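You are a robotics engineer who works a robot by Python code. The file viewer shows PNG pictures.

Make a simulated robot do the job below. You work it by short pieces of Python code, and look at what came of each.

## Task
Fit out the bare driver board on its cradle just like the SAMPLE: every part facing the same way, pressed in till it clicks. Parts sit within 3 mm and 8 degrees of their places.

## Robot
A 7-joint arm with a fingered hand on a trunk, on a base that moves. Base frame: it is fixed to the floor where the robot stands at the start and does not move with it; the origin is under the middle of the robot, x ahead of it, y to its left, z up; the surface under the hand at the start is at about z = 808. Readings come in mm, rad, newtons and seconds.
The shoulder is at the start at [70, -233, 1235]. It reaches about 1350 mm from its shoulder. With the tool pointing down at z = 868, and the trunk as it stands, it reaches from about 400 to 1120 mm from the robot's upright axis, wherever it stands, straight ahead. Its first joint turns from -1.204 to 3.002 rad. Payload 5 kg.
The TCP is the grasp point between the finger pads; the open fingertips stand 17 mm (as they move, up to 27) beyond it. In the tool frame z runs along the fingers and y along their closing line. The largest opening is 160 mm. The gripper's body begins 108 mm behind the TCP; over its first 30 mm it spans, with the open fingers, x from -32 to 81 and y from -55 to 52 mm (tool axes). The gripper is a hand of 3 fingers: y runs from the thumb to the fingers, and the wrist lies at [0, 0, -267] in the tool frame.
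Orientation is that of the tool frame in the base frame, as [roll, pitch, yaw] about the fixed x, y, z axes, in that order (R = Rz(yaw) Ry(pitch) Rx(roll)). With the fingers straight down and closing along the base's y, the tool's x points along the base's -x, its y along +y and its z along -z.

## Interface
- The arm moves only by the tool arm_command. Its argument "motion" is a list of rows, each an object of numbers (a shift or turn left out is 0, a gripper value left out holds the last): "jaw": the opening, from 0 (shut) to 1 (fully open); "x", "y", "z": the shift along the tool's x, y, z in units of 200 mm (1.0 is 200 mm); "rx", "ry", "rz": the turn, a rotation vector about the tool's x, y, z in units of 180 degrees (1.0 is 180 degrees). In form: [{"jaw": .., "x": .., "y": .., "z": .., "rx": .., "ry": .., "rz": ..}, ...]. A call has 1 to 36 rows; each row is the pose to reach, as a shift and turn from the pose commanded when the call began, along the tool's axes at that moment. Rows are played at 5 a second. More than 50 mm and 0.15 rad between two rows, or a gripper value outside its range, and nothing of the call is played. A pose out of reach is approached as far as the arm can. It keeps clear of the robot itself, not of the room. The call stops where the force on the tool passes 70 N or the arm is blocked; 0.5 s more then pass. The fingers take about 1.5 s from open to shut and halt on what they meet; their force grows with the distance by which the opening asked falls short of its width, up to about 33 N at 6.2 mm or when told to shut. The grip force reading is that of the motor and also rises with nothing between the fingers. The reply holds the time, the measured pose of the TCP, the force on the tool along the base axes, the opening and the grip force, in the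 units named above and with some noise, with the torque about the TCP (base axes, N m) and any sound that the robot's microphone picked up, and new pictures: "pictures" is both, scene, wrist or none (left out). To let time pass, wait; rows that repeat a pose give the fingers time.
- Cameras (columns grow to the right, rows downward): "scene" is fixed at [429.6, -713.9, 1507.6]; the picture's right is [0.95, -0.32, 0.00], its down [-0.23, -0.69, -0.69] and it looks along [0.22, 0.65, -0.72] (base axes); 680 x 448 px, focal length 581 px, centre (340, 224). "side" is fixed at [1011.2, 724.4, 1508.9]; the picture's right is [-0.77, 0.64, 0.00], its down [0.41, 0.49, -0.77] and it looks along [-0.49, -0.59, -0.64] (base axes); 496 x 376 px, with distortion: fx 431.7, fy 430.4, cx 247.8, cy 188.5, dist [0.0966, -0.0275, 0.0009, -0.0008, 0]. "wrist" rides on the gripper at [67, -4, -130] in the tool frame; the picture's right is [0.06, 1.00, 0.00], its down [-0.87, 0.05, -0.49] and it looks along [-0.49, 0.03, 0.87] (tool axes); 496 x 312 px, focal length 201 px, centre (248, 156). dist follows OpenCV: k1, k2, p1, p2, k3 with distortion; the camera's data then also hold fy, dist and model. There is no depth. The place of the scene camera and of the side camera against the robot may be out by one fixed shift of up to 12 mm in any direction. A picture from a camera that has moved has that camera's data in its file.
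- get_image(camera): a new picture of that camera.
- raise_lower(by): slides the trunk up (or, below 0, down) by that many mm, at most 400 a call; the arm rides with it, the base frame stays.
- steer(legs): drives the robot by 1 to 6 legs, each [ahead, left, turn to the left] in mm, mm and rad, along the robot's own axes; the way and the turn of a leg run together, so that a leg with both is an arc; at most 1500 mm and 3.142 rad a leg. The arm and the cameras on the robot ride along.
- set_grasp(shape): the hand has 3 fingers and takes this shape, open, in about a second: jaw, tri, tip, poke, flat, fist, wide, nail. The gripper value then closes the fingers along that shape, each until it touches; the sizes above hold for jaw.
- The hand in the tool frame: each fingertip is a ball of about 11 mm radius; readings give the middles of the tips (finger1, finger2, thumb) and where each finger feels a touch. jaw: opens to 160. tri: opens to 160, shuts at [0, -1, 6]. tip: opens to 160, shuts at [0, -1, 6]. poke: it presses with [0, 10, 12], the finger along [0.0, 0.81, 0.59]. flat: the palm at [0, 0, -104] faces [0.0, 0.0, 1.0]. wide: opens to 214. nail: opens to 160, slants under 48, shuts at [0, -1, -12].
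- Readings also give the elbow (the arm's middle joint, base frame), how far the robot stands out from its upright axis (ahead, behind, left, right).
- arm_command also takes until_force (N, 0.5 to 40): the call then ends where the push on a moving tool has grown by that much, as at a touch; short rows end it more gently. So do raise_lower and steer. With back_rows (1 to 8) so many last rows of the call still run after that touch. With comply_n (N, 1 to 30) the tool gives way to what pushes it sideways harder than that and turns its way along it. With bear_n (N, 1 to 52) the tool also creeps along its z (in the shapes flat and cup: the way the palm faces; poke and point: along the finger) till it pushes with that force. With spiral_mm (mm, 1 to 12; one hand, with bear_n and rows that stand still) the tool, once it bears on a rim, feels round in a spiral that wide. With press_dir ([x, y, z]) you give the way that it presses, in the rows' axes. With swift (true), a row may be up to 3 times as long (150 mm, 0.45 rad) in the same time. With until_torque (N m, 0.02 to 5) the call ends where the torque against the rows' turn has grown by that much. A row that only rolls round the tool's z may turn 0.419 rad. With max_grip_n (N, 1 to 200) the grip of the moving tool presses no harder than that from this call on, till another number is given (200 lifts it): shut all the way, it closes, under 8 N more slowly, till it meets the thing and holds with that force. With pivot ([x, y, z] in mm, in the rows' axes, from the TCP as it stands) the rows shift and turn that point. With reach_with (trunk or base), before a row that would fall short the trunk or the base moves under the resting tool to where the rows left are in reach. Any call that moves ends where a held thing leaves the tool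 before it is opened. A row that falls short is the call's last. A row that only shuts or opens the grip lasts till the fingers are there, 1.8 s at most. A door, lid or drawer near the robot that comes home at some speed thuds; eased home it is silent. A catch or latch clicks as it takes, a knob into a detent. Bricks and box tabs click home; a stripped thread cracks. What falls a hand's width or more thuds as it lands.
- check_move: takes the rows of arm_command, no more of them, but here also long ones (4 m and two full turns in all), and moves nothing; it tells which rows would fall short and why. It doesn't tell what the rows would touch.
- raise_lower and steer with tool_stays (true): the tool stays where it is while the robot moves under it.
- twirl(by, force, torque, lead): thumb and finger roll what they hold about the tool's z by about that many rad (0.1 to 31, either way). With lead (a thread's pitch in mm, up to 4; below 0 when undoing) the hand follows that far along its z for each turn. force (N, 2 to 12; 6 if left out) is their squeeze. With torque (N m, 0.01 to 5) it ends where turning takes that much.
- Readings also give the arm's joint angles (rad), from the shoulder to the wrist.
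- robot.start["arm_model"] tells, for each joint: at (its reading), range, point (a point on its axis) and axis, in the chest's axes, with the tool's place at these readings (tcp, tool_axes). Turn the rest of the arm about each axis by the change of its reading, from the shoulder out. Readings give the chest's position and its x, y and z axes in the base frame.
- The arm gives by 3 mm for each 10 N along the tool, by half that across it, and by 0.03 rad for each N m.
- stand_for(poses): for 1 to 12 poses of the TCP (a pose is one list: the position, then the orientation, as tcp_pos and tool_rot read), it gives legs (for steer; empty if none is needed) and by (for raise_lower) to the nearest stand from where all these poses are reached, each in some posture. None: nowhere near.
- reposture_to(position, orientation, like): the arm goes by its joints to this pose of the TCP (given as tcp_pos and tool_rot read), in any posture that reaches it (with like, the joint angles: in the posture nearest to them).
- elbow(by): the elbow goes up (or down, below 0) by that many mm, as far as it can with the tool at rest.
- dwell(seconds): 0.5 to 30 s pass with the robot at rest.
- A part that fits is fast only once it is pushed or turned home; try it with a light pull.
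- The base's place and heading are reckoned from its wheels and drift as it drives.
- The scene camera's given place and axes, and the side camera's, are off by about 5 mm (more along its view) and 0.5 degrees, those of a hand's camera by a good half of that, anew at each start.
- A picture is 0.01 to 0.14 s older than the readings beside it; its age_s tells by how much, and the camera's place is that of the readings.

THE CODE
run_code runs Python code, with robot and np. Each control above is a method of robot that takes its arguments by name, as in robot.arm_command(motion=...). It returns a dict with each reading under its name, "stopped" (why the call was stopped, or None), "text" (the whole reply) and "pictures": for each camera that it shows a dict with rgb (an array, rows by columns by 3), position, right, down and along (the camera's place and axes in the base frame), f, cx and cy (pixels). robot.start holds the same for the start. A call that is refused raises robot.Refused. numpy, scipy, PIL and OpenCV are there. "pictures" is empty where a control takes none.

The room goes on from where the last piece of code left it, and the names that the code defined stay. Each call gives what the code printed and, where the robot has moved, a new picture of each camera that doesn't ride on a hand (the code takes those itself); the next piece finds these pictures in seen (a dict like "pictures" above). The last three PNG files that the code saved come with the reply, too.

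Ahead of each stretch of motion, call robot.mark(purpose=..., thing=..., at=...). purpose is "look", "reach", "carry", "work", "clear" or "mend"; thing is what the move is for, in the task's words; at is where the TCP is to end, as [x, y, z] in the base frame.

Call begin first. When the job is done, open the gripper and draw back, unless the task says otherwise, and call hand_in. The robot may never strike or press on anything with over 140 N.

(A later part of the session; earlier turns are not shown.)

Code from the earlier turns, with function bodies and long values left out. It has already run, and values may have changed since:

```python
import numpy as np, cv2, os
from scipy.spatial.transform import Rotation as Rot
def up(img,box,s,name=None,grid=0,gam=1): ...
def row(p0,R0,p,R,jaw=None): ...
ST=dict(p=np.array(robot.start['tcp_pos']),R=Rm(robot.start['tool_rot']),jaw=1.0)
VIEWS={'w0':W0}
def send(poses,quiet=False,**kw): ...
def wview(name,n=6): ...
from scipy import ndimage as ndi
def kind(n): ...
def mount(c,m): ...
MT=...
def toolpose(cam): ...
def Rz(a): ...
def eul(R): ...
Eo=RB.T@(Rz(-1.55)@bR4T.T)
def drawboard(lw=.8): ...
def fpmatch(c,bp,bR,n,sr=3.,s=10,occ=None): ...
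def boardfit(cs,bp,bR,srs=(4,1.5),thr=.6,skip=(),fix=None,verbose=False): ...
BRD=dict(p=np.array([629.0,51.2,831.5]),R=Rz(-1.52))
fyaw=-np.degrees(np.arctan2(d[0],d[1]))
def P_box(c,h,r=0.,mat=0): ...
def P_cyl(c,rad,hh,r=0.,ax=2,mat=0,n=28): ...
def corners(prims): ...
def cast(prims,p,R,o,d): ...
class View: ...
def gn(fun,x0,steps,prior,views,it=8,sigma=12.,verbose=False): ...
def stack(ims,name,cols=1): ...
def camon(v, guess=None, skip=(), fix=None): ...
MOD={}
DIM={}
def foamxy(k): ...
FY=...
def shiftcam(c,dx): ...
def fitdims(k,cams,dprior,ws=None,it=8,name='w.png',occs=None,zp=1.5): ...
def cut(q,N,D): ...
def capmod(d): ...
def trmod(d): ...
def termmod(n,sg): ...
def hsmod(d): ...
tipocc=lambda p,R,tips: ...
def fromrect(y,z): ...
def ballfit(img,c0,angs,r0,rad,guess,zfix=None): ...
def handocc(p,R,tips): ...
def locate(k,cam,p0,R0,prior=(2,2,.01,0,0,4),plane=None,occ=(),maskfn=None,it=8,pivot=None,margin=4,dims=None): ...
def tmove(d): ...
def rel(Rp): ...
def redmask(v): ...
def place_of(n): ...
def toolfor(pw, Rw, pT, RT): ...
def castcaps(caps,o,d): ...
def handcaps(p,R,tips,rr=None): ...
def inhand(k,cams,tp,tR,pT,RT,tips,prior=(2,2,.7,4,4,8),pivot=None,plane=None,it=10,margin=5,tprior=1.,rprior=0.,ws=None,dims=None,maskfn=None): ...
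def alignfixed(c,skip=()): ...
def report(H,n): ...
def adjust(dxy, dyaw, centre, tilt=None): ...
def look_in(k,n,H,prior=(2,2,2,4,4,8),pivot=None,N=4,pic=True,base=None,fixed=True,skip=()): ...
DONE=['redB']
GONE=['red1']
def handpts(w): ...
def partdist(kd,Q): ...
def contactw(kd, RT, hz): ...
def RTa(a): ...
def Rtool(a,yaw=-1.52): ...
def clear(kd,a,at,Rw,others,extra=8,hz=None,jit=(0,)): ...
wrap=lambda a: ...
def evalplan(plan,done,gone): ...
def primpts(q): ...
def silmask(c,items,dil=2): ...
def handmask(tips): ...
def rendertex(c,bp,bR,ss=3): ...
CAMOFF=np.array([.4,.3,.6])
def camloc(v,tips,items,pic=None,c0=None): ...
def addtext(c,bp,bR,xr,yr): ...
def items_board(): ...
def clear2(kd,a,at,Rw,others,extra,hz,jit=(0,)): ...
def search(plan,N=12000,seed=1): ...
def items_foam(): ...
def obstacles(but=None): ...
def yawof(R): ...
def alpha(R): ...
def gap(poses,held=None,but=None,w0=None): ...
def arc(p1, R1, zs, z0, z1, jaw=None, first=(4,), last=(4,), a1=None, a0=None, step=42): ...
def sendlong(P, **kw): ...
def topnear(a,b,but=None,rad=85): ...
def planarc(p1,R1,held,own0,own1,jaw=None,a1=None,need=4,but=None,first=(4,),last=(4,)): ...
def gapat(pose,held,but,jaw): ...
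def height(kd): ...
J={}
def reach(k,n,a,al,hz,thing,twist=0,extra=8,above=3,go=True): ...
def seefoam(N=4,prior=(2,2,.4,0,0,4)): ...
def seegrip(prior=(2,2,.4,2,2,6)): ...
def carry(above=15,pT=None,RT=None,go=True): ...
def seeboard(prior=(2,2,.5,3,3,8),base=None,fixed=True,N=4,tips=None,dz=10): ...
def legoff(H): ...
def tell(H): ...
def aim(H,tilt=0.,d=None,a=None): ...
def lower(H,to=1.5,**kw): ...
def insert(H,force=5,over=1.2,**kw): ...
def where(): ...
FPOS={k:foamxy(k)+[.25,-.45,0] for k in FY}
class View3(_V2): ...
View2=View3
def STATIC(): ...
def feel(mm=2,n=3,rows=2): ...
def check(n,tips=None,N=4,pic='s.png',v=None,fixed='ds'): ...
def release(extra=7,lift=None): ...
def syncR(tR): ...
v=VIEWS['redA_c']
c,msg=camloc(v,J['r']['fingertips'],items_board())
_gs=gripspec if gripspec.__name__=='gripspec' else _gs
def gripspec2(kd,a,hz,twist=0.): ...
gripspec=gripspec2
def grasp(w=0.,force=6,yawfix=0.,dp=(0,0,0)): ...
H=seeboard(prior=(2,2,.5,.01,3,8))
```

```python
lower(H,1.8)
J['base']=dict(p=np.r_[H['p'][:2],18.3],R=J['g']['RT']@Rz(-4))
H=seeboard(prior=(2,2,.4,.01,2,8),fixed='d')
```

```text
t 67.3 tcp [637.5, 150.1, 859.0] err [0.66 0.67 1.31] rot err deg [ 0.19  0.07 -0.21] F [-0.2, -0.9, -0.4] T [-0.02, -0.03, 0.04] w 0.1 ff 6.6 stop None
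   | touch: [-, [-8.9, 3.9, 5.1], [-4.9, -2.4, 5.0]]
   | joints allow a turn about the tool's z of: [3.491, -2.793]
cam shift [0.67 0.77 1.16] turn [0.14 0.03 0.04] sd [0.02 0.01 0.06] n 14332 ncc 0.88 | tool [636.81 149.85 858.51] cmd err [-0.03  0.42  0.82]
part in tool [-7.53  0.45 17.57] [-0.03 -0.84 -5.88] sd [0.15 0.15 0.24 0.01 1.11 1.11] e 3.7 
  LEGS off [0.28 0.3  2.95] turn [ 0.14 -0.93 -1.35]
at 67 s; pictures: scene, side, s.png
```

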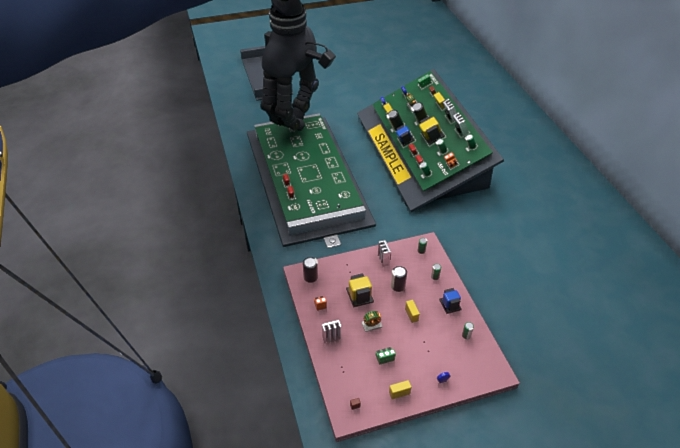

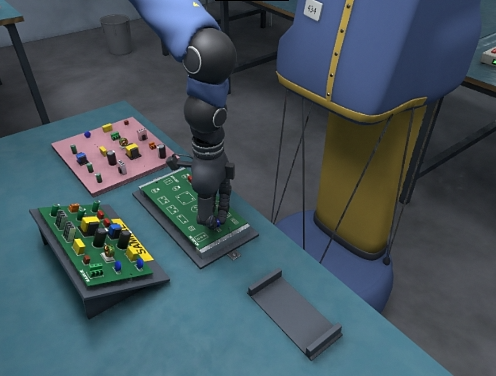

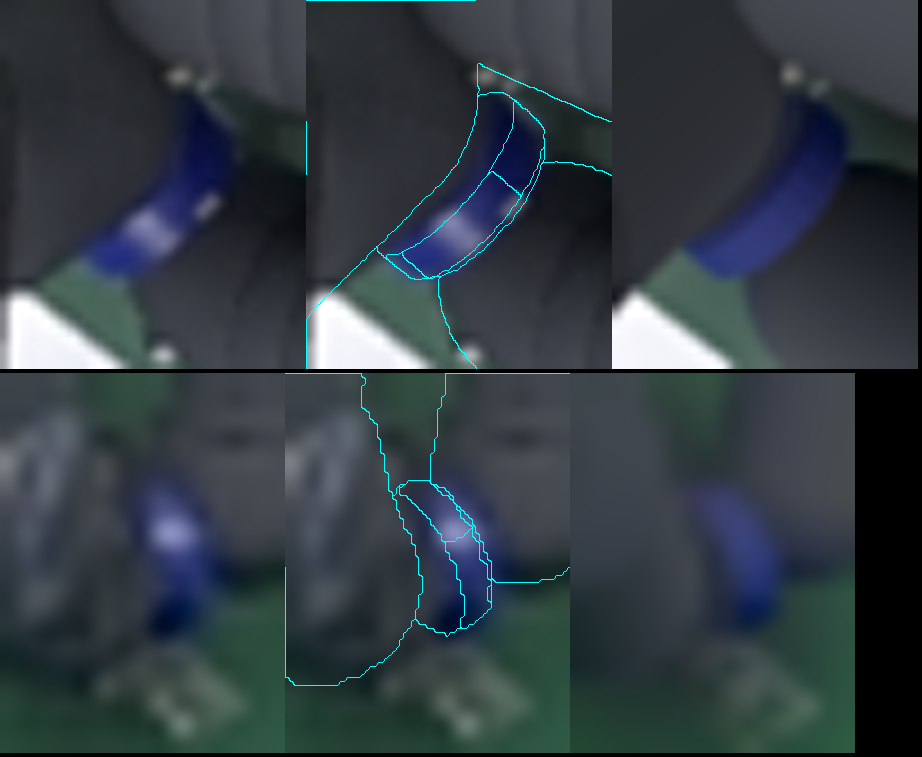

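```python
r=insert(H,force=4,d=(.5,.3,0),a=(0,0,-1.3),over=.3);tp=where()
```

```text
t 69.7 tcp [636.6, 150.6, 850.5] err [0.17 0.92 1.74] rot err deg [ 0.32  0.09 -0.14] F [0.1, 0.5, -0.8] T [0.02, 0.02, 0.03] w 0.1 ff 6.4 stop stopped in row 8: the force on the tool changed by as much as was asked; the commanded pose now lies on the row's line, as far along as the tool got
   | touch: [-, [-10.1, 3.0, 5.0], [-2.2, -1.0, 3.9]]
   | joints allow a turn about the tool's z of: [3.491, -2.618]
   | heard: snap
   | stopped in row 8: the force on the tool changed by as much as was asked; the commanded pose now lies on the row's line, as far along as the tool got
[[14.9, 5.8, 5.1], [-15.0, 8.9, 4.6], [-0.2, -8.9, 4.1]]
tool [636.61 149.48 849.76] part seat over board [-0.17 -0.24  0.69]
at 70 s; pictures: scene, side
```

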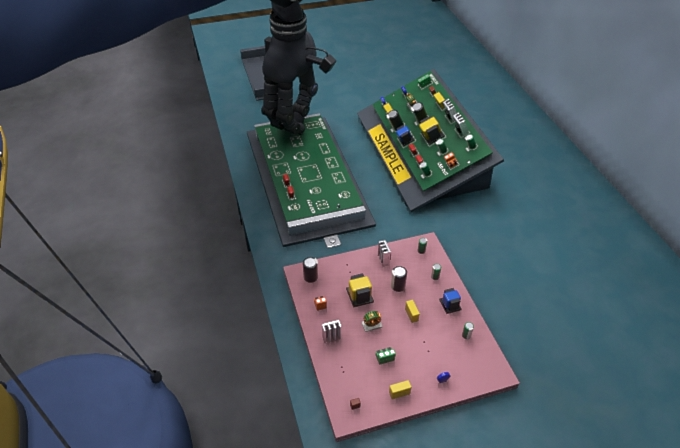

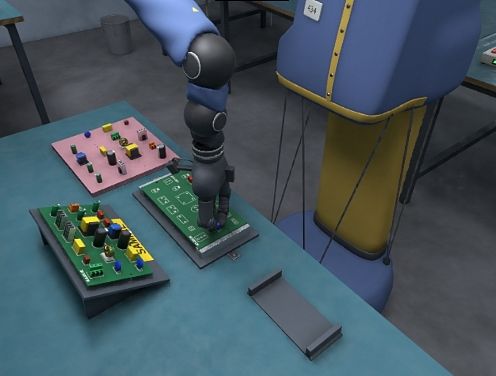

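```python
release();G=check('discB',pic='d.png')
for k in FY:
    if k not in GONE and FPOS[k][1]<-320:FPOS[k]=FPOS[k]+[0,-1.2,0]
```

```text
t 71.9 tcp [637.7, 152.1, 875.1] err [1.09 2.62 1.14] rot err deg [ 0.32  0.09 -0.14] F [-0.4, 0.1, -0.7] T [0.04, -0.02, -0.01] w 10.6 ff 0.0 stop None
   | joints allow a turn about the tool's z of: [3.491, -2.618]
shift [0.28 0.45 1.77] turn [0.   0.   0.04] sd [0.02 0.02 0.07] n 13303 ncc 0.89
SEAT discB [ 0.39 -0.21 -1.  ] [-3.31 -3.03 -0.11] e 3.8
at 72 s; pictures: scene, side, d.png
```

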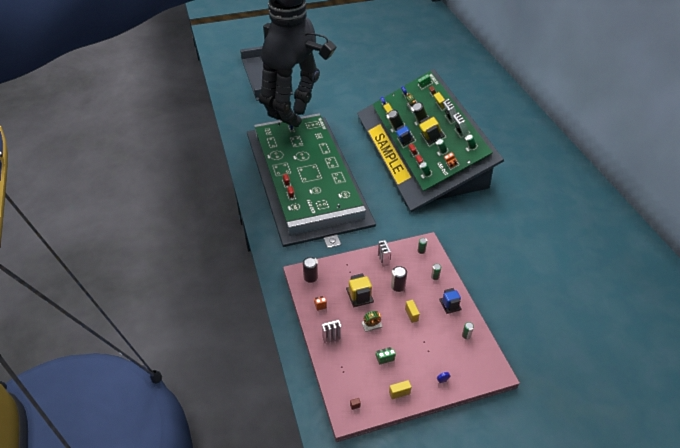

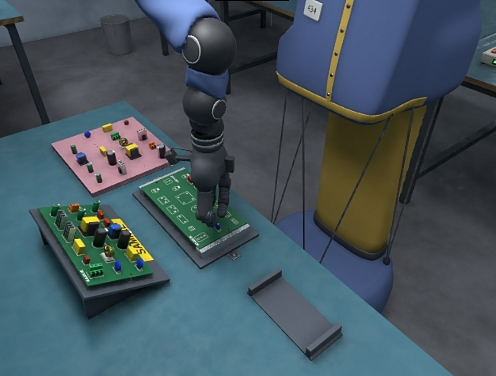

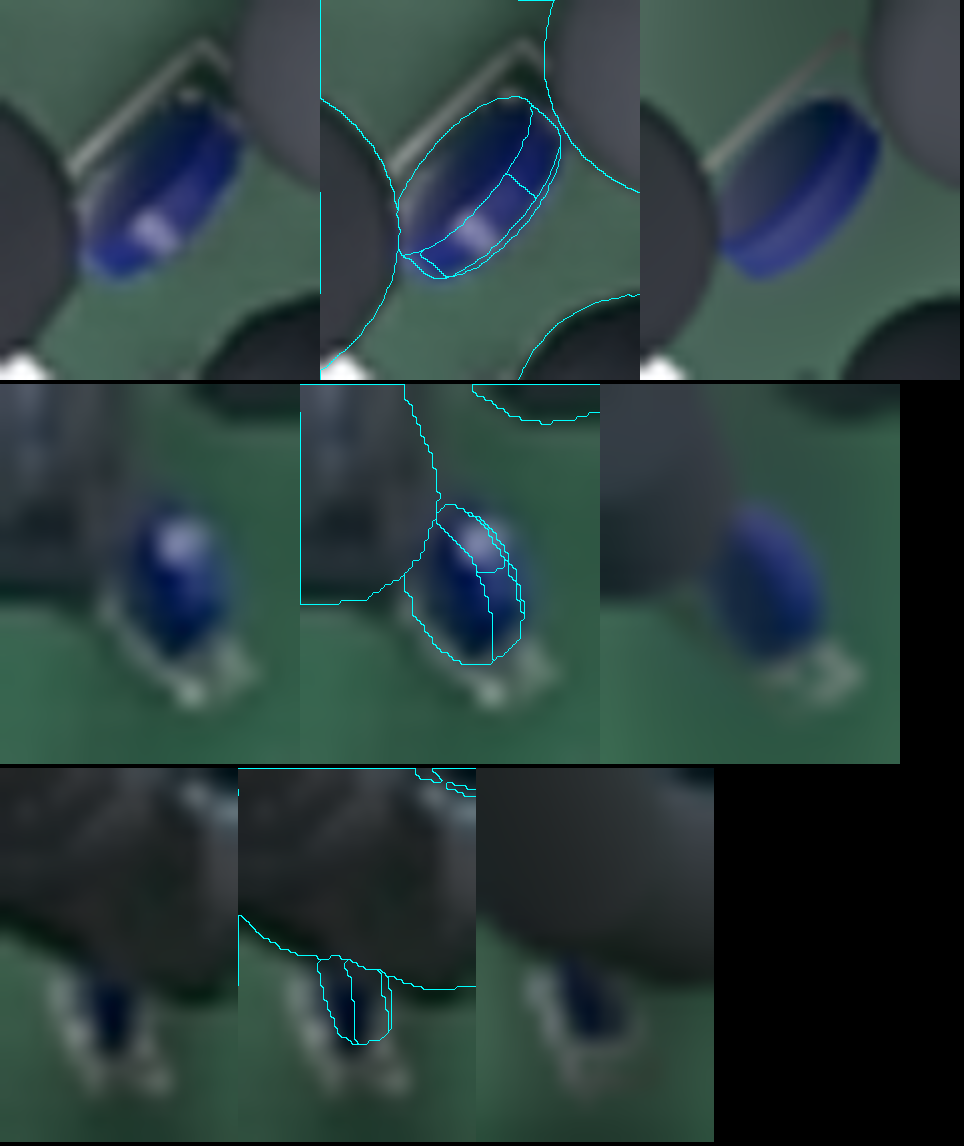

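```python
def reach(k,n,a,al,hz,thing,twist=0,extra=8,above=3,go=True):
    kd=kind(k);g=gripspec(kd,a,hz,twist);Rw=Rz(fyaw+a-al);pw=FPOS[k]
    J.clear();J.update(k=k,n=n,g=g,Rw=Rw,pw=pw,thing=thing,al=al+twist,a=a,kd=kd,open=max(g['w'],4)+extra,ap=a+twist)
    tp,tR=toolfor(pw,Rw,g['pT'],g['RT']);print('grip',g['pT'],'w',round(g['w'],1),'tcp',tp,'alpha',round(alpha(tR)))
    own0=place_of(DONE[-1])[2]+height(kind(DONE[-1]))+20
    P=planarc(tp+[0,0,above],tR,None,own0,pw[2]+height(kd)+24,J['open']/160,a1=J['al'],but=k,first=(5,),last=(5,))
    if len(P)<=36:print(robot.check_move(motion=[row(ST['p'],ST['R'],*q) for q in P])['text'].split('\n')[0]) if not go else None
    if not go:return P
    robot.mark(purpose='reach',thing=thing,at=[float(x) for x in tp]);J['r']=sendlong(P);return seefoam()
H=reach('disc2','discA',0,90,18.8,'blue disc varistor',twist=-35,extra=7)
```

```text
grip [-7.7  -0.04 18.8 ] w 1.3 tcp [ 675.51 -408.78  832.8 ] alpha 55
path rows 20 top 878 gap (4.1, 'f_ybox1', 19)
t 76.4 tcp [673.0, -409.6, 835.4] err [-2.51 -0.82 -0.4 ] rot err deg [ 0.09 -0.03 -0.24] F [-0.2, 0.7, 0.5] T [-0.01, -0.02, -0.02] w 12.4 ff 0.0 stop None
   | joints allow a turn about the tool's z of: [2.618, -3.316]
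foam: part in tool [-7.39  0.26 20.47] want [-7.7  -0.04 18.8 ] yaw off [ 0.11 -0.18  2.47] e 4.7 tips [ 14.61  16.66 -14.3   15.32  -0.28 -17.64] world [-1.93  0.96 -0.68]
at 76 s; pictures: scene, side, s.png, w.png
```

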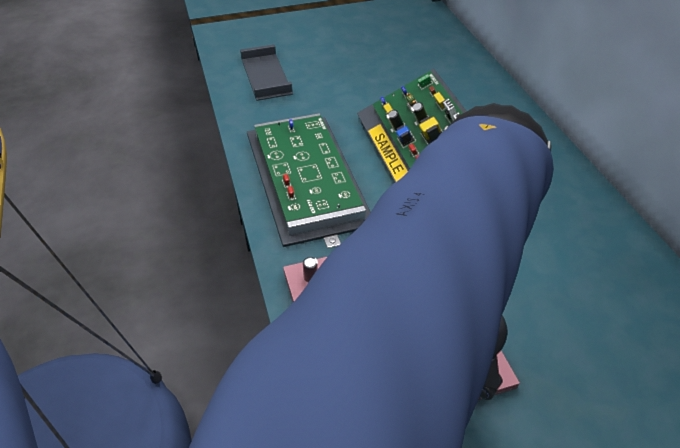

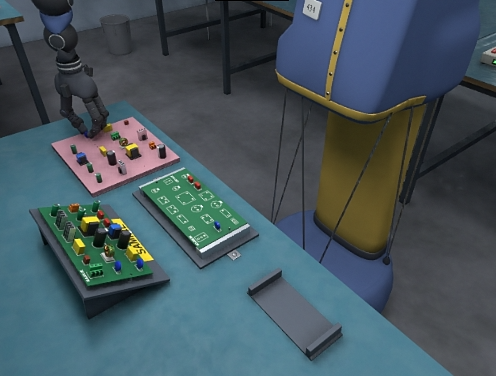

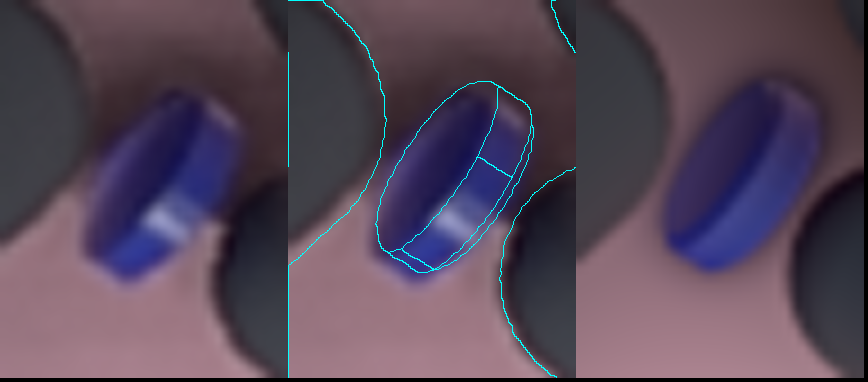

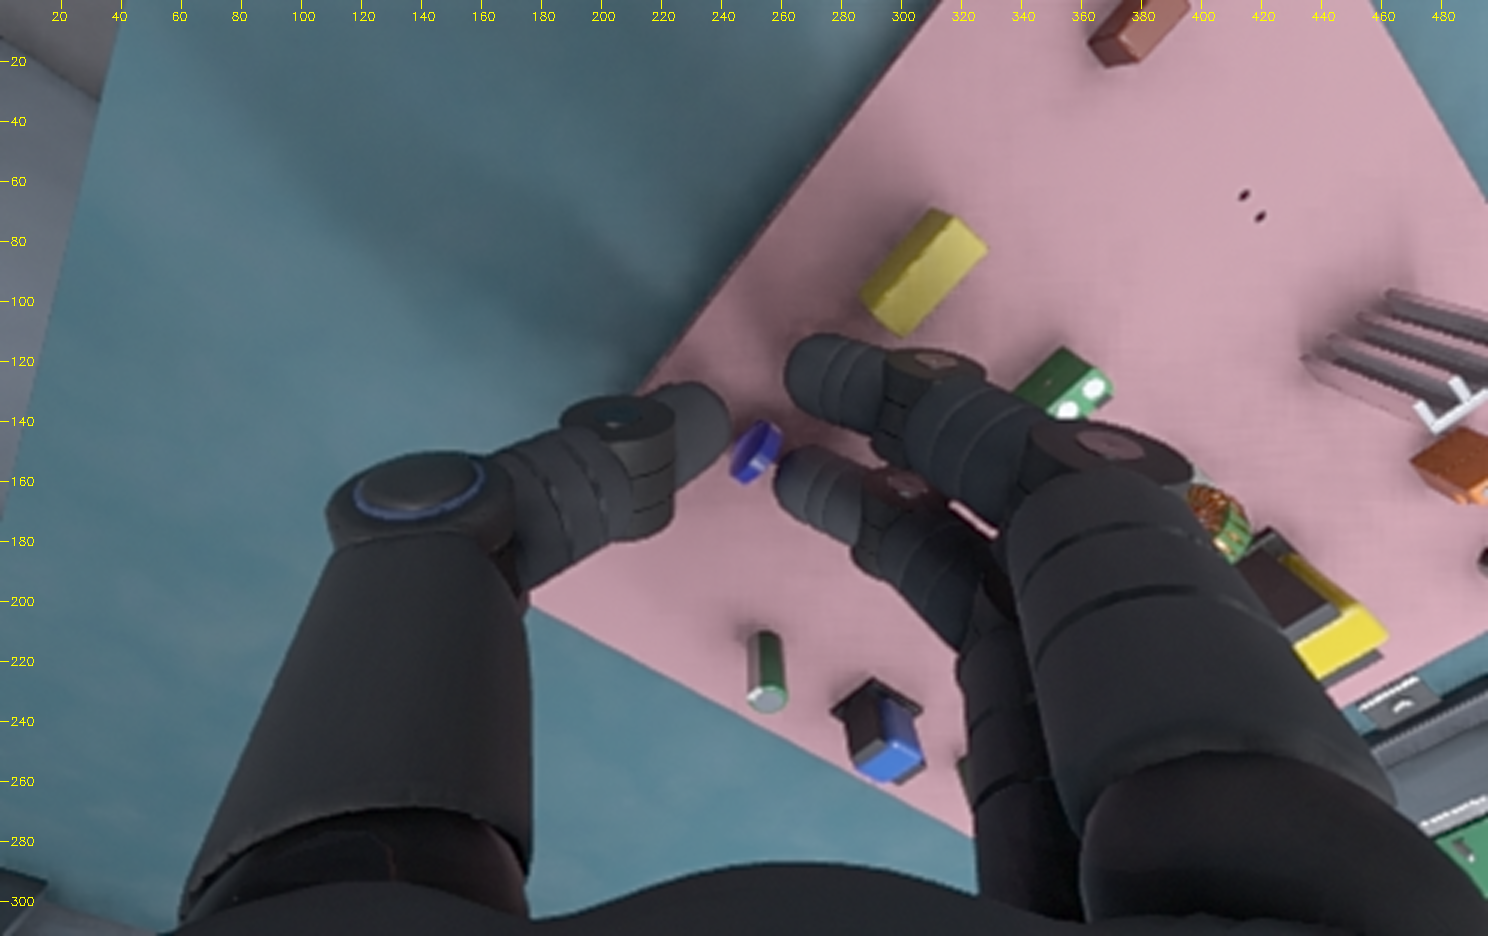

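```python
_ih=inhand if inhand.__name__=='inhand' else _ih
def inhand2(k,cams,tp,tR,pT,RT,tips,search=2.8,**kw):
    if search:
        pr=MOD[kind(k)](DIM[kind(k)]);V=View2(cams[0],tp+(pT+corners(pr)@RT.T)@tR.T,margin=6,plane=kw.get('plane'),ss=3);V.setcaps(handcaps(tp,tR,tips))
        g=np.arange(-search,search+.01,.7);best=min((np.sum(V.resid(pr,tp+tR@(pT+[a,b,0]),tR@RT)**2),a,b) for a in g for b in g)
        pT=pT+[best[1],best[2],0]
    return _ih(k,cams,tp,tR,pT,RT,tips,**kw)
inhand=inhand2
H=seefoam()
```

```text
foam: part in tool [-7.2   0.2  19.78] want [-7.7  -0.04 18.8 ] yaw off [ 0.1  -0.18  3.55] e 4.6 tips [ 15.71  15.48 -14.7   15.45   0.3  -18.34] world [-2.05  0.8   0.  ]
at 76 s; pictures: s.png, w.png
```

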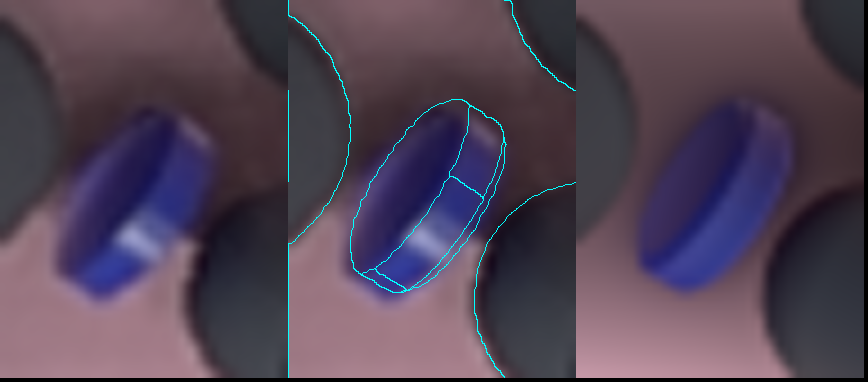

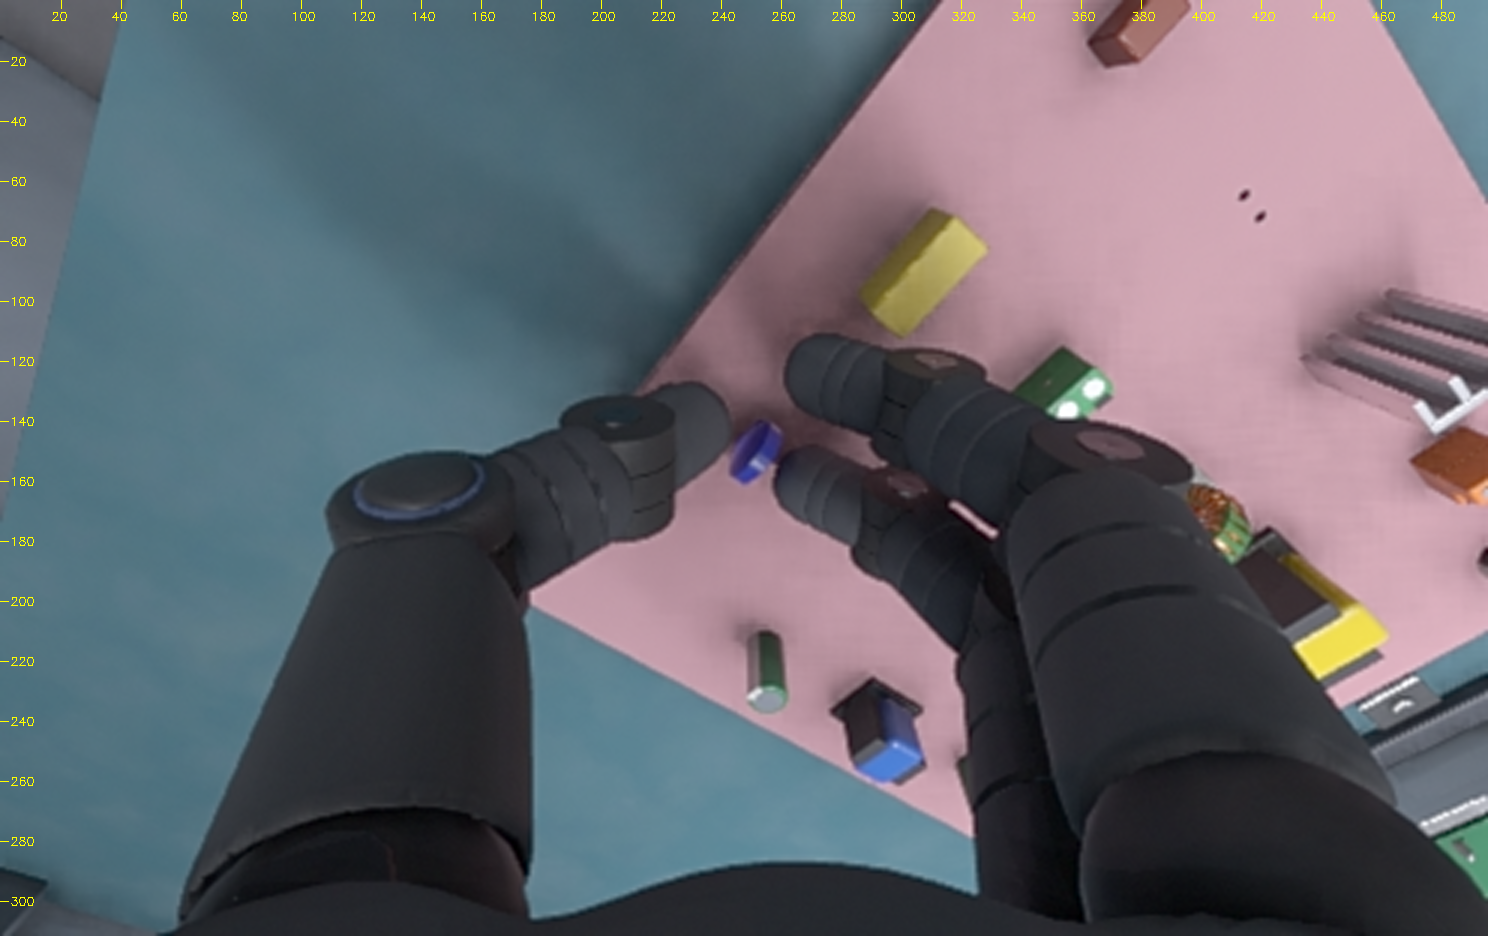

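```python
def refit(k,v,c,tips,pw,Rw,dprior,prior=(2,2,.3,.01,3,4),plane=None,extra=(),name=None):
    kd=kind(k);d0=np.array(DIM[kd],float);nd=len(d0);tp,tR=toolpose(c)
    V=[View2(q,pw+corners(MOD[kd](d0))@Rw.T,margin=5 if q['f']<300 else 3,plane=plane) for q in[c]+list(extra)]
    for q in V:q.setcaps(handcaps(tp,tR,tips))
    def fun(x):
        pr=MOD[kd](x[6:]);R=Rw@Rot.from_rotvec(np.radians(x[3:6])).as_matrix();return np.concatenate([q.resid(pr,pw+Rw@x[:3],R) for q in V])
    x,sd,e=gn(fun,np.r_[np.zeros(6),d0],np.r_[.2,.2,.25,1.5,1.5,1.5,[.25]*nd],np.r_[prior,dprior],V,it=12)
    print(k,x[:6],x[6:],'sd',sd,'e',round(e,1),'in tool',tR.T@(pw+Rw@x[:3]-tp));return x,V
ims=[]
x,V=refit('disc2',None,H['c'],H['tips'],H['pw'],J['Rw'],[1,1,.01,.7]);ims.append(V[0].pic())
v=VIEWS['disc1_f'];c=shiftcam(mount(v,MT),CAMOFF);tp,tR=toolpose(c)
keep=dict(J);J['k']='disc1';GONE.remove('disc1')
x1,V=refit('disc1',None,c,[[15,15.5,6],[-15,15.9,6],[.3,-17.6,5]],tp+tR@[-7.7,.95,20.4],Rz(fyaw),[1,1,.01,.7]);ims.append(V[0].pic())
GONE.append('disc1');J.update(keep);stack(ims,'s.png')
```

```text
disc2 [ 1.11 -0.18 -0.   -0.   -3.89  3.4 ] [ 4.82 17.6  10.2   1.23] sd [0.18 0.12 0.24 0.01 0.66 0.71 0.17 0.2  0.01 0.18] e 4.7 in tool [-6.42 -0.61 19.78]
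disc1 [-1.74 -0.37  0.05 -0.    7.2   3.45] [ 5.4  18.01 10.2   1.72] sd [0.14 0.14 0.23 0.01 0.53 0.6  0.17 0.22 0.01 0.21] e 4.2 in tool [-8.38  2.6  20.34]
at 76 s; pictures: s.png
```

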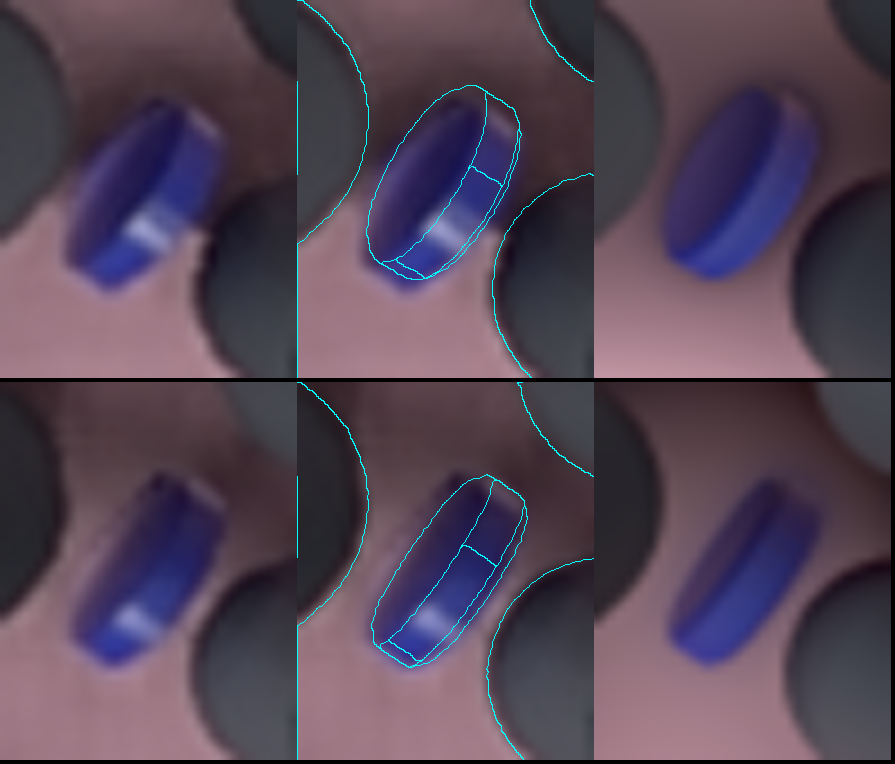

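```python
src6=r'''
YC=np.array([[.299,.587,.114],[-.169,-.331,.5],[.5,-.419,-.081]]);YI=np.linalg.inv(YC)
CW=[1.0,3.2];CSIG=[.75]
class View4(View3):
    def __init__(s,*a,**k):
        _V2.__init__(s,*a,**k);base=s.bg;View3.__init__(s,*a,**k);free=s.bg[:,0]
        nx=max(2,int(round(s.wd/8))+1);ny=max(2,int(round(s.h/8))+1)
        hat=lambda x,n:np.maximum(0,1-np.abs((x[:,None]+1)/2*(n-1)-np.arange(n)))
        G=(hat(s.x,nx)[:,:,None]*hat(s.y,ny)[:,None,:]).reshape(len(s.x),-1)*free[:,None]
        s.n0=s.bg.shape[1];s.bg=np.hstack([s.bg,G]).astype(np.float32);s.Y=s.I.reshape(-1,3)@YC.T
    def resid(s,prims,p,R):
        B,reg=s.basis(prims,p,R);reg=reg.copy();reg[s.n0:s.bg.shape[1]]=.25;w=s.W.ravel()[:,None];F=[]
        for ch,Bk in((slice(0,1),B),(slice(1,3),ndi.gaussian_filter(B.reshape(s.h,s.wd,-1),(CSIG[0],CSIG[0],0),mode='nearest').reshape(len(B),-1))):
            Bw=(Bk*w).astype(float);F.append(Bk@np.linalg.solve(Bw.T@Bw+np.diag(reg),Bw.T@(s.Y[:,ch]*w)))
        F=np.hstack(F);s.F=(F@YI.T).reshape(s.I.shape);s.E=((F-s.Y)*[CW[0],CW[1],CW[1]]).reshape(s.I.shape)
        return (s.E*s.W[...,None]).ravel()*s.w
View2=View4
'''
exec(src6)
for cs_ in(0.01,.5,.75,1.0,1.3):
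    CSIG[0]=cs_;V=View2(H['c'],H['pw']+corners(MOD['disc'](DIM['disc']))@J['Rw'].T,margin=5);V.setcaps(handcaps(H['tp'],H['tR'],H['tips']));V.resid(MOD['disc'](DIM['disc']),H['pw']+H['tR']@[-.7,-.4,0],J['Rw']);print(cs_,V.E.reshape(-1,3).std(0))
CSIG[0]=.75
ims=[]
x,V=refit('disc2',None,H['c'],H['tips'],H['pw'],J['Rw'],[1,1,.01,.7]);ims.append(V[0].pic())
keep=dict(J);J['k']='disc1';GONE.remove('disc1')
x1,V=refit('disc1',None,c,[[15,15.5,6],[-15,15.9,6],[.3,-17.6,5]],tp+tR@[-7.7,.95,20.4],Rz(fyaw),[1,1,.01,.7]);ims.append(V[0].pic())
GONE.append('disc1');J['n']='discB'
v=VIEWS['discB_c'];cc_,msg=camloc(v,v['read']['fingertips'],items_board())
x2,V=refit('discB',None,cc_,v['read']['fingertips'],place_of('discB'),BRD['R'],[1,1,1,.7],prior=(2,2,.01,.01,3,4),plane=(BRD['p'],BRD['R']));ims.append(V[0].pic())
J.update(keep);stack(ims,'s.png')
```

```text
0.01 [6.39 6.38 3.58]
0.5 [6.39 5.97 3.13]
0.75 [6.39 5.47 2.61]
1.0 [6.39 5.1  2.27]
1.3 [6.39 4.86 2.11]
disc2 [-0.49  1.17  0.05  0.    0.54  0.67] [ 4.21 16.57 10.2   0.44] sd [0.18 0.13 0.24 0.01 0.73 0.62 0.14 0.19 0.01 0.18] e 2.8 in tool [-8.44 -0.06 19.73]
disc1 [-1.65  0.15  0.14 -0.    5.75  2.38] [ 5.37 17.47 10.2   1.76] sd [0.15 0.16 0.25 0.01 0.59 0.69 0.18 0.27 0.01 0.21] e 2.3 in tool [-8.75  2.23 20.25]
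discB [ 0.17  0.58 -0.   -0.   -0.87 -1.14] [ 5.44 17.71  9.73  1.68] sd [0.29 0.19 0.01 0.01 1.11 0.98 0.24 0.24 0.59 0.28] e 2.8 in tool [-7.56  0.61 42.82]
at 76 s; pictures: s.png
```

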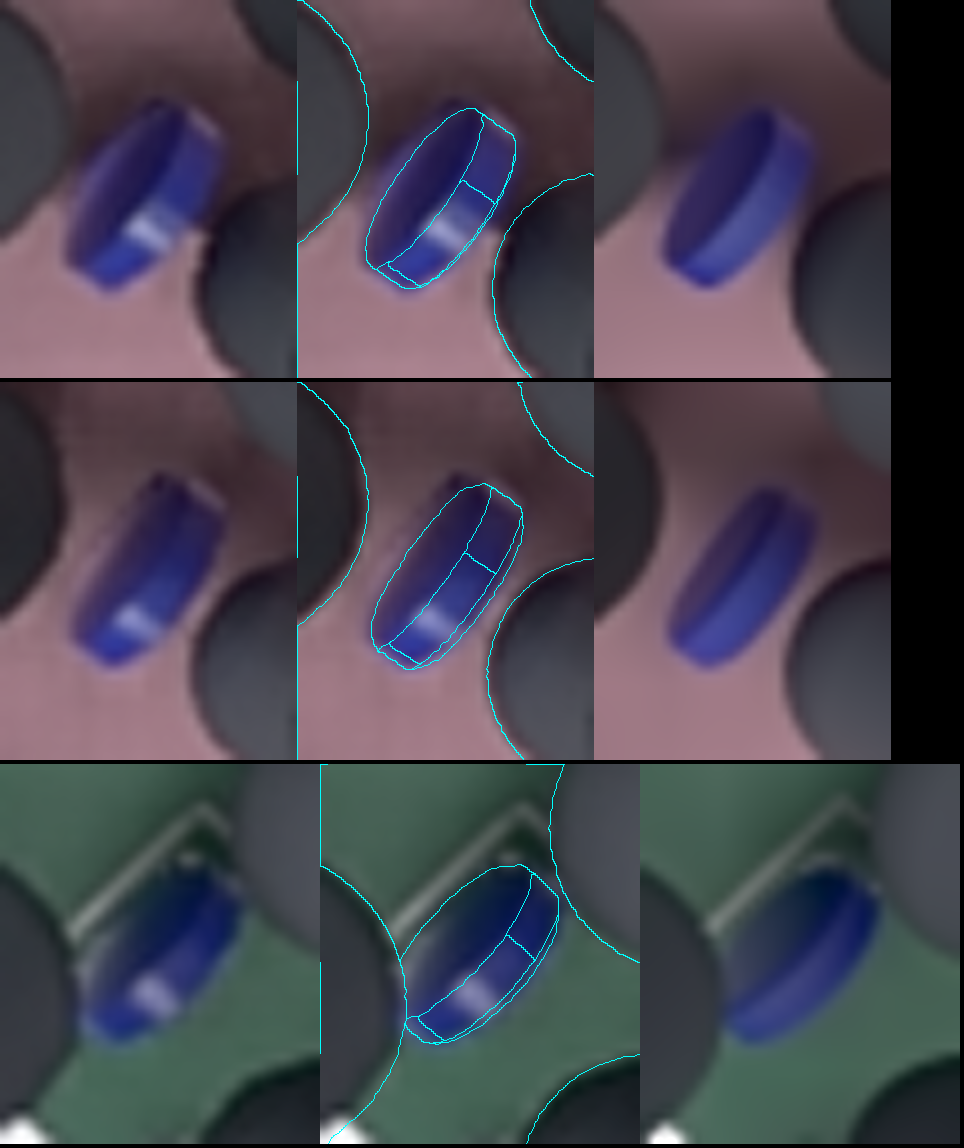

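```python
CSIG[0]=1.15;DIM['disc']=[5.2,17.3,9.9,1.2]
H=seefoam()
grasp(0,6);H=seegrip(prior=(2,2,.4,.01,2,6))
```

```text
foam: part in tool [-8.66 -0.16 20.24] want [-7.7  -0.04 18.8 ] yaw off [ 0.11 -0.18  1.79] e 2.8 tips [ 14.78  16.23 -14.68  15.5    0.09 -18.36] world [-0.63  1.31 -0.45]
t 77.8 tcp [673.4, -407.8, 833.8] err [-1.49 -0.3   1.45] rot err deg [ 0.26 -0.19 -0.19] F [-0.8, 1.2, 0.3] T [0.02, 0.0, 0.03] w 0.0 ff 6.1 stop None
   | mean force: [0.25, 0.08, 0.37]
   | touch: [-, [-10.0, 4.9, 5.7], [-4.9, -2.7, 3.7]]
   | joints allow a turn about the tool's z of: [2.618, -3.316]
[[15.2, 4.6, 5.0], [-14.5, 10.5, 5.7], [-0.5, -9.6, 4.1]]
gripped: in tool [-8.04  0.43 18.56] turn [ 0.   -0.22 -1.94] e 2.7 tips [ 15.91   4.39 -14.55   9.93   0.23 -11.55]
at 78 s; pictures: scene, side, s.png, w.png, d.png
```

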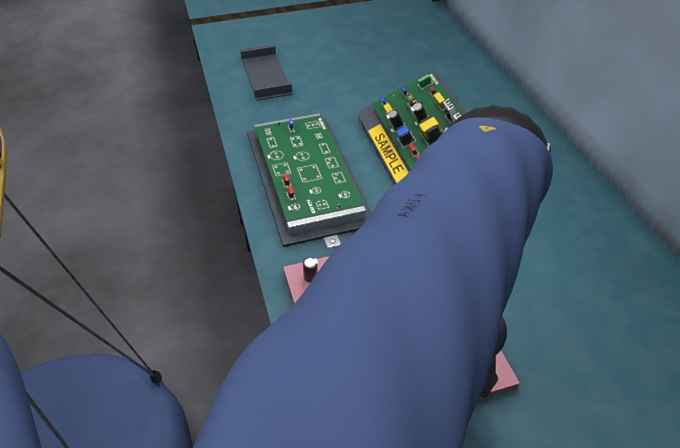

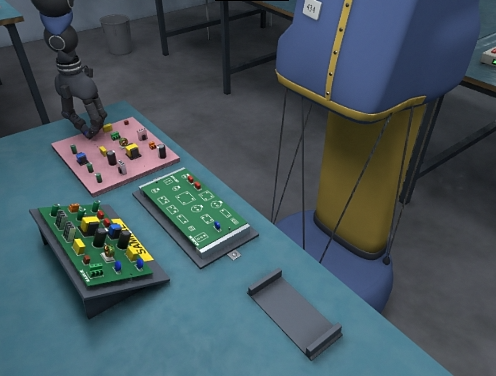

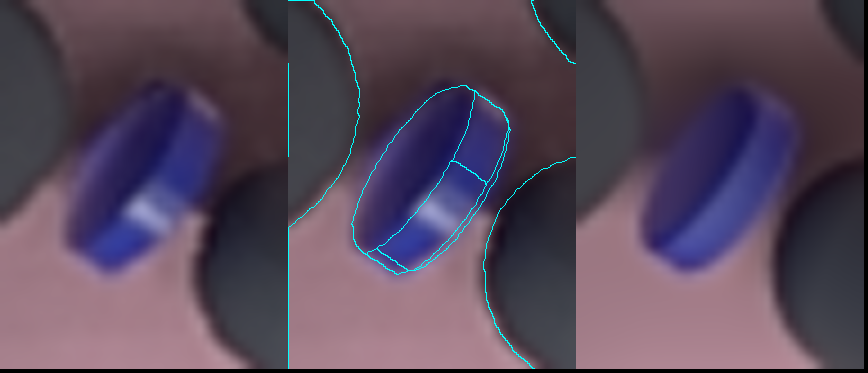

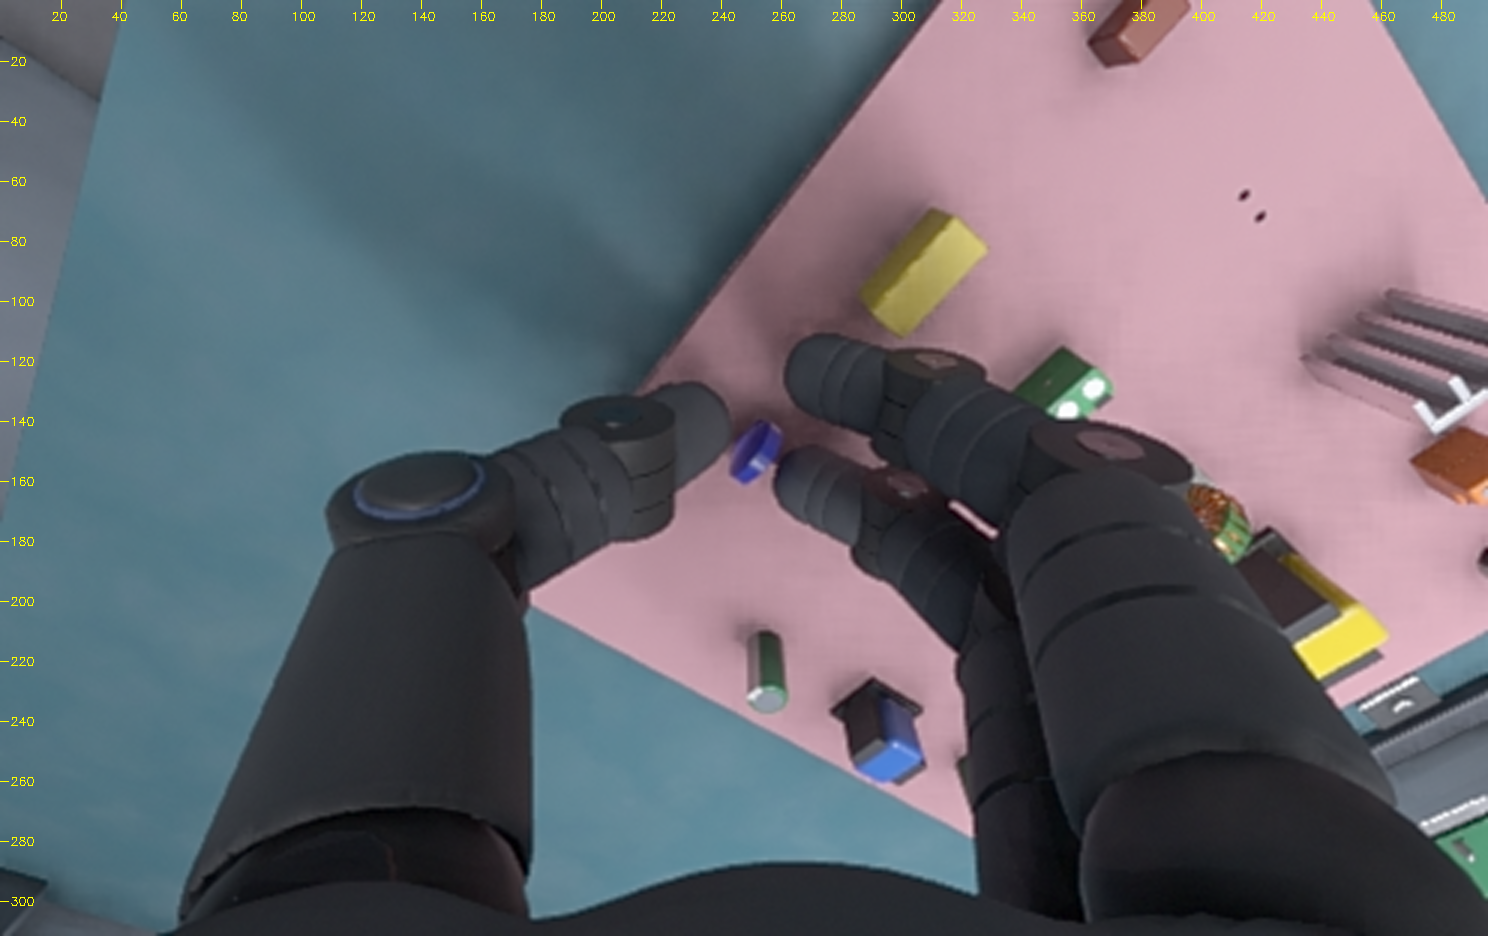

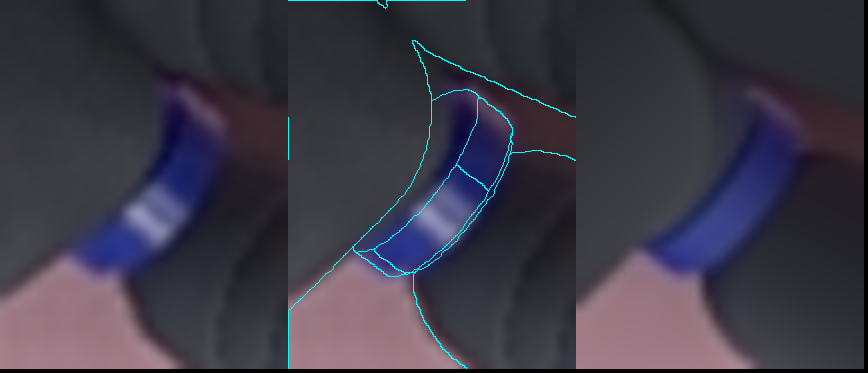

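```python
carry(above=10,pT=np.array([-7.8,.5,18.4]),RT=J['g']['RT']@Rz(-3.5))
H=seeboard(prior=(2,2,.4,.01,2,8),fixed='d')
```

```text
path rows 22 top 884 gap (4.5, 'f_ybox1', 0)
t 82.6 tcp [593.4, 153.5, 861.0] err [ 0.42 -1.1   1.1 ] rot err deg [ 0.46 -0.1  -0.05] F [1.1, 0.5, -0.1] T [0.0, -0.05, -0.02] w 0.0 ff 6.5 stop None
   | touch: [-, [-9.3, 3.5, 6.0], [-3.7, -1.9, 4.8]]
   | joints allow a turn about the tool's z of: [3.316, -2.793]
[[15.2, 4.6, 5.0], [-14.5, 10.5, 5.7], [-0.4, -8.8, 4.3]]
cam shift [1.43 1.42 0.42] turn [-0.23 -0.12  0.12] sd [0.02 0.01 0.1 ] n 12755 ncc 0.87 | tool [593.43 153.28 860.91] cmd err [ 0.45 -1.32  1.01]
part in tool [-8.39 -0.58 19.09] [-0.06 -1.87 -6.11] sd [0.19 0.17 0.2  0.01 1.46 1.3 ] e 3.3 
  LEGS off [ 1.26 -0.24  3.79] turn [-0.11 -2.07 -2.53]
at 83 s; pictures: scene, side, s.png
```

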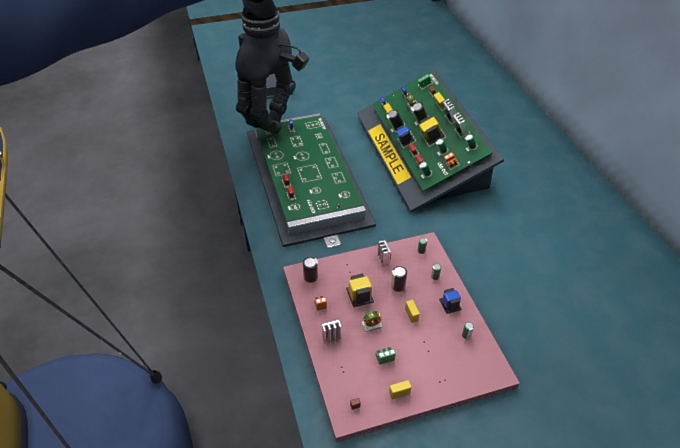

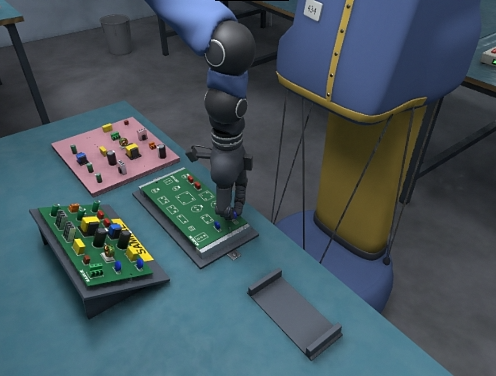

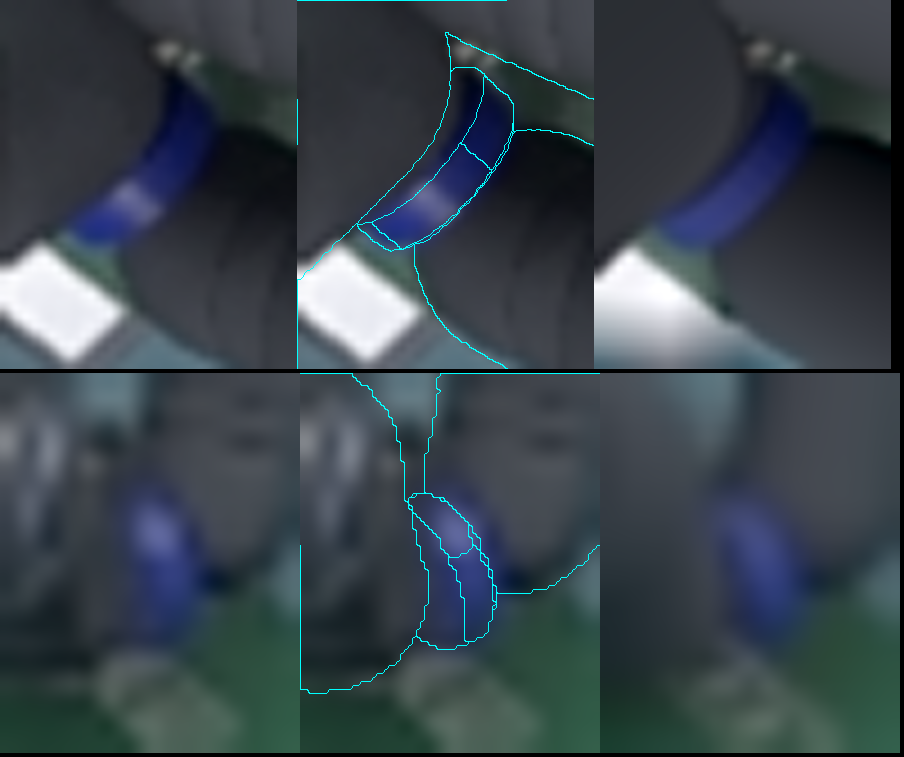

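```python
ks=[k for k in VIEWS if k.startswith('discB_b')];print(ks)
keep=dict(J);v=VIEWS[ks[-1]];tips=v['read']['fingertips'];DONE.remove('discB');J['n']='discB'
c,msg=camloc(v,tips,items_board()+[('disc',place_of('discB')+[0,0,9],BRD['R'])]);tp,tR=toolpose(c)
A=inhand('disc1',[c],tp,tR,np.array([-7.8,.5,18.4]),J['g']['RT']@Rz(-3.5),tips,prior=(2,2,.05,.01,.05,8),pivot=(0,0,12),plane=(BRD['p'],BRD['R']));tell(A)
DONE.append('discB');J.update(keep)
B=inhand('disc2',H['cs'][:1],H['tp'],H['tR'],np.array([-7.8,.5,18.4]),J['g']['RT']@Rz(-3.5),J['r']['fingertips'],prior=(2,2,.05,.01,.05,8),pivot=(0,0,12),plane=(BRD['p'],BRD['R']));tell(B)
stack([A['V'][0].pic(),B['V'][0].pic()],'s.png')
```

```text
['discB_b30', 'discB_b31']
part in tool [-8.3   0.59 18.4 ] [ 0.    0.   -2.72] sd [0.13 0.12 0.05 0.01 0.05 0.98] e 2.7 
  LEGS off [-0.41  0.81  2.12] turn [ 0.13 -0.09  0.81]
part in tool [-9.94  0.88 18.39] [ 0.   -0.    2.66] sd [0.19 0.16 0.05 0.01 0.05 1.97] e 3.5 
  LEGS off [-1.07  0.07  4.48] turn [-0.13 -0.19  6.23]
at 83 s; pictures: s.png
```

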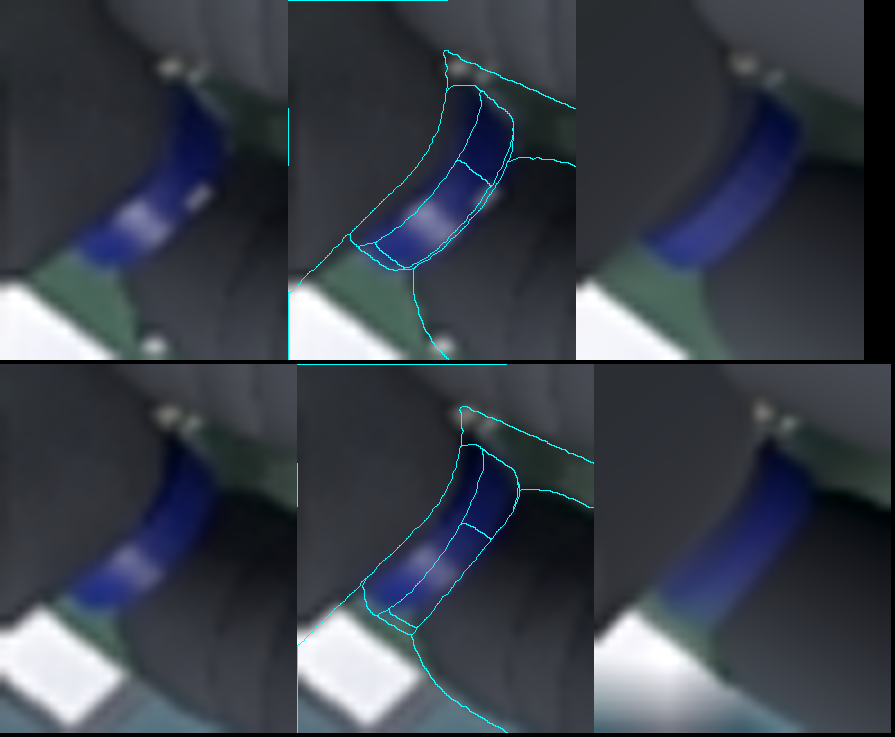

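```python
def blue(v,box=(238,132,272,168)):
    a=v['rgbf'][box[1]:box[3],box[0]:box[2]];w=np.clip(a[...,2]-(a[...,0]+a[...,1])/2-14,0,22);w[ndi.label(w>0)[0]!=ndi.label(w>0)[0][18,16]]=0
    Y,X=np.mgrid[box[1]:box[3],box[0]:box[2]];m=np.array([(w*X).sum(),(w*Y).sum()])/w.sum();C=np.cov(np.c_[X.ravel(),Y.ravel()].T,aweights=w.ravel());e=np.linalg.eigh(C)
    return m,np.degrees(np.arctan2(e[1][0,1],-e[1][1,1]))%180,np.sqrt(e[0]),w.sum()/22
for q in(VIEWS['discB_b30'],VIEWS['discB_b31'],H['v']):print(blue(q))
stack([up(q['rgbf'],(238,132,272,168),16,None,5,.6) for q in(VIEWS['discB_b31'],H['v'])],'s.png',2)
```

```text
(array([253.56, 154.13]), np.float64(42.21348405701585), array([2.13, 5.89]), np.float32(137.05113))
(array([253.44, 154.08]), np.float64(40.94215931882181), array([2.08, 5.94]), np.float32(129.83522))
(array([252.5 , 154.31]), np.float64(43.44209841432581), array([1.91, 5.66]), np.float32(119.71591))
at 83 s; pictures: s.png
```

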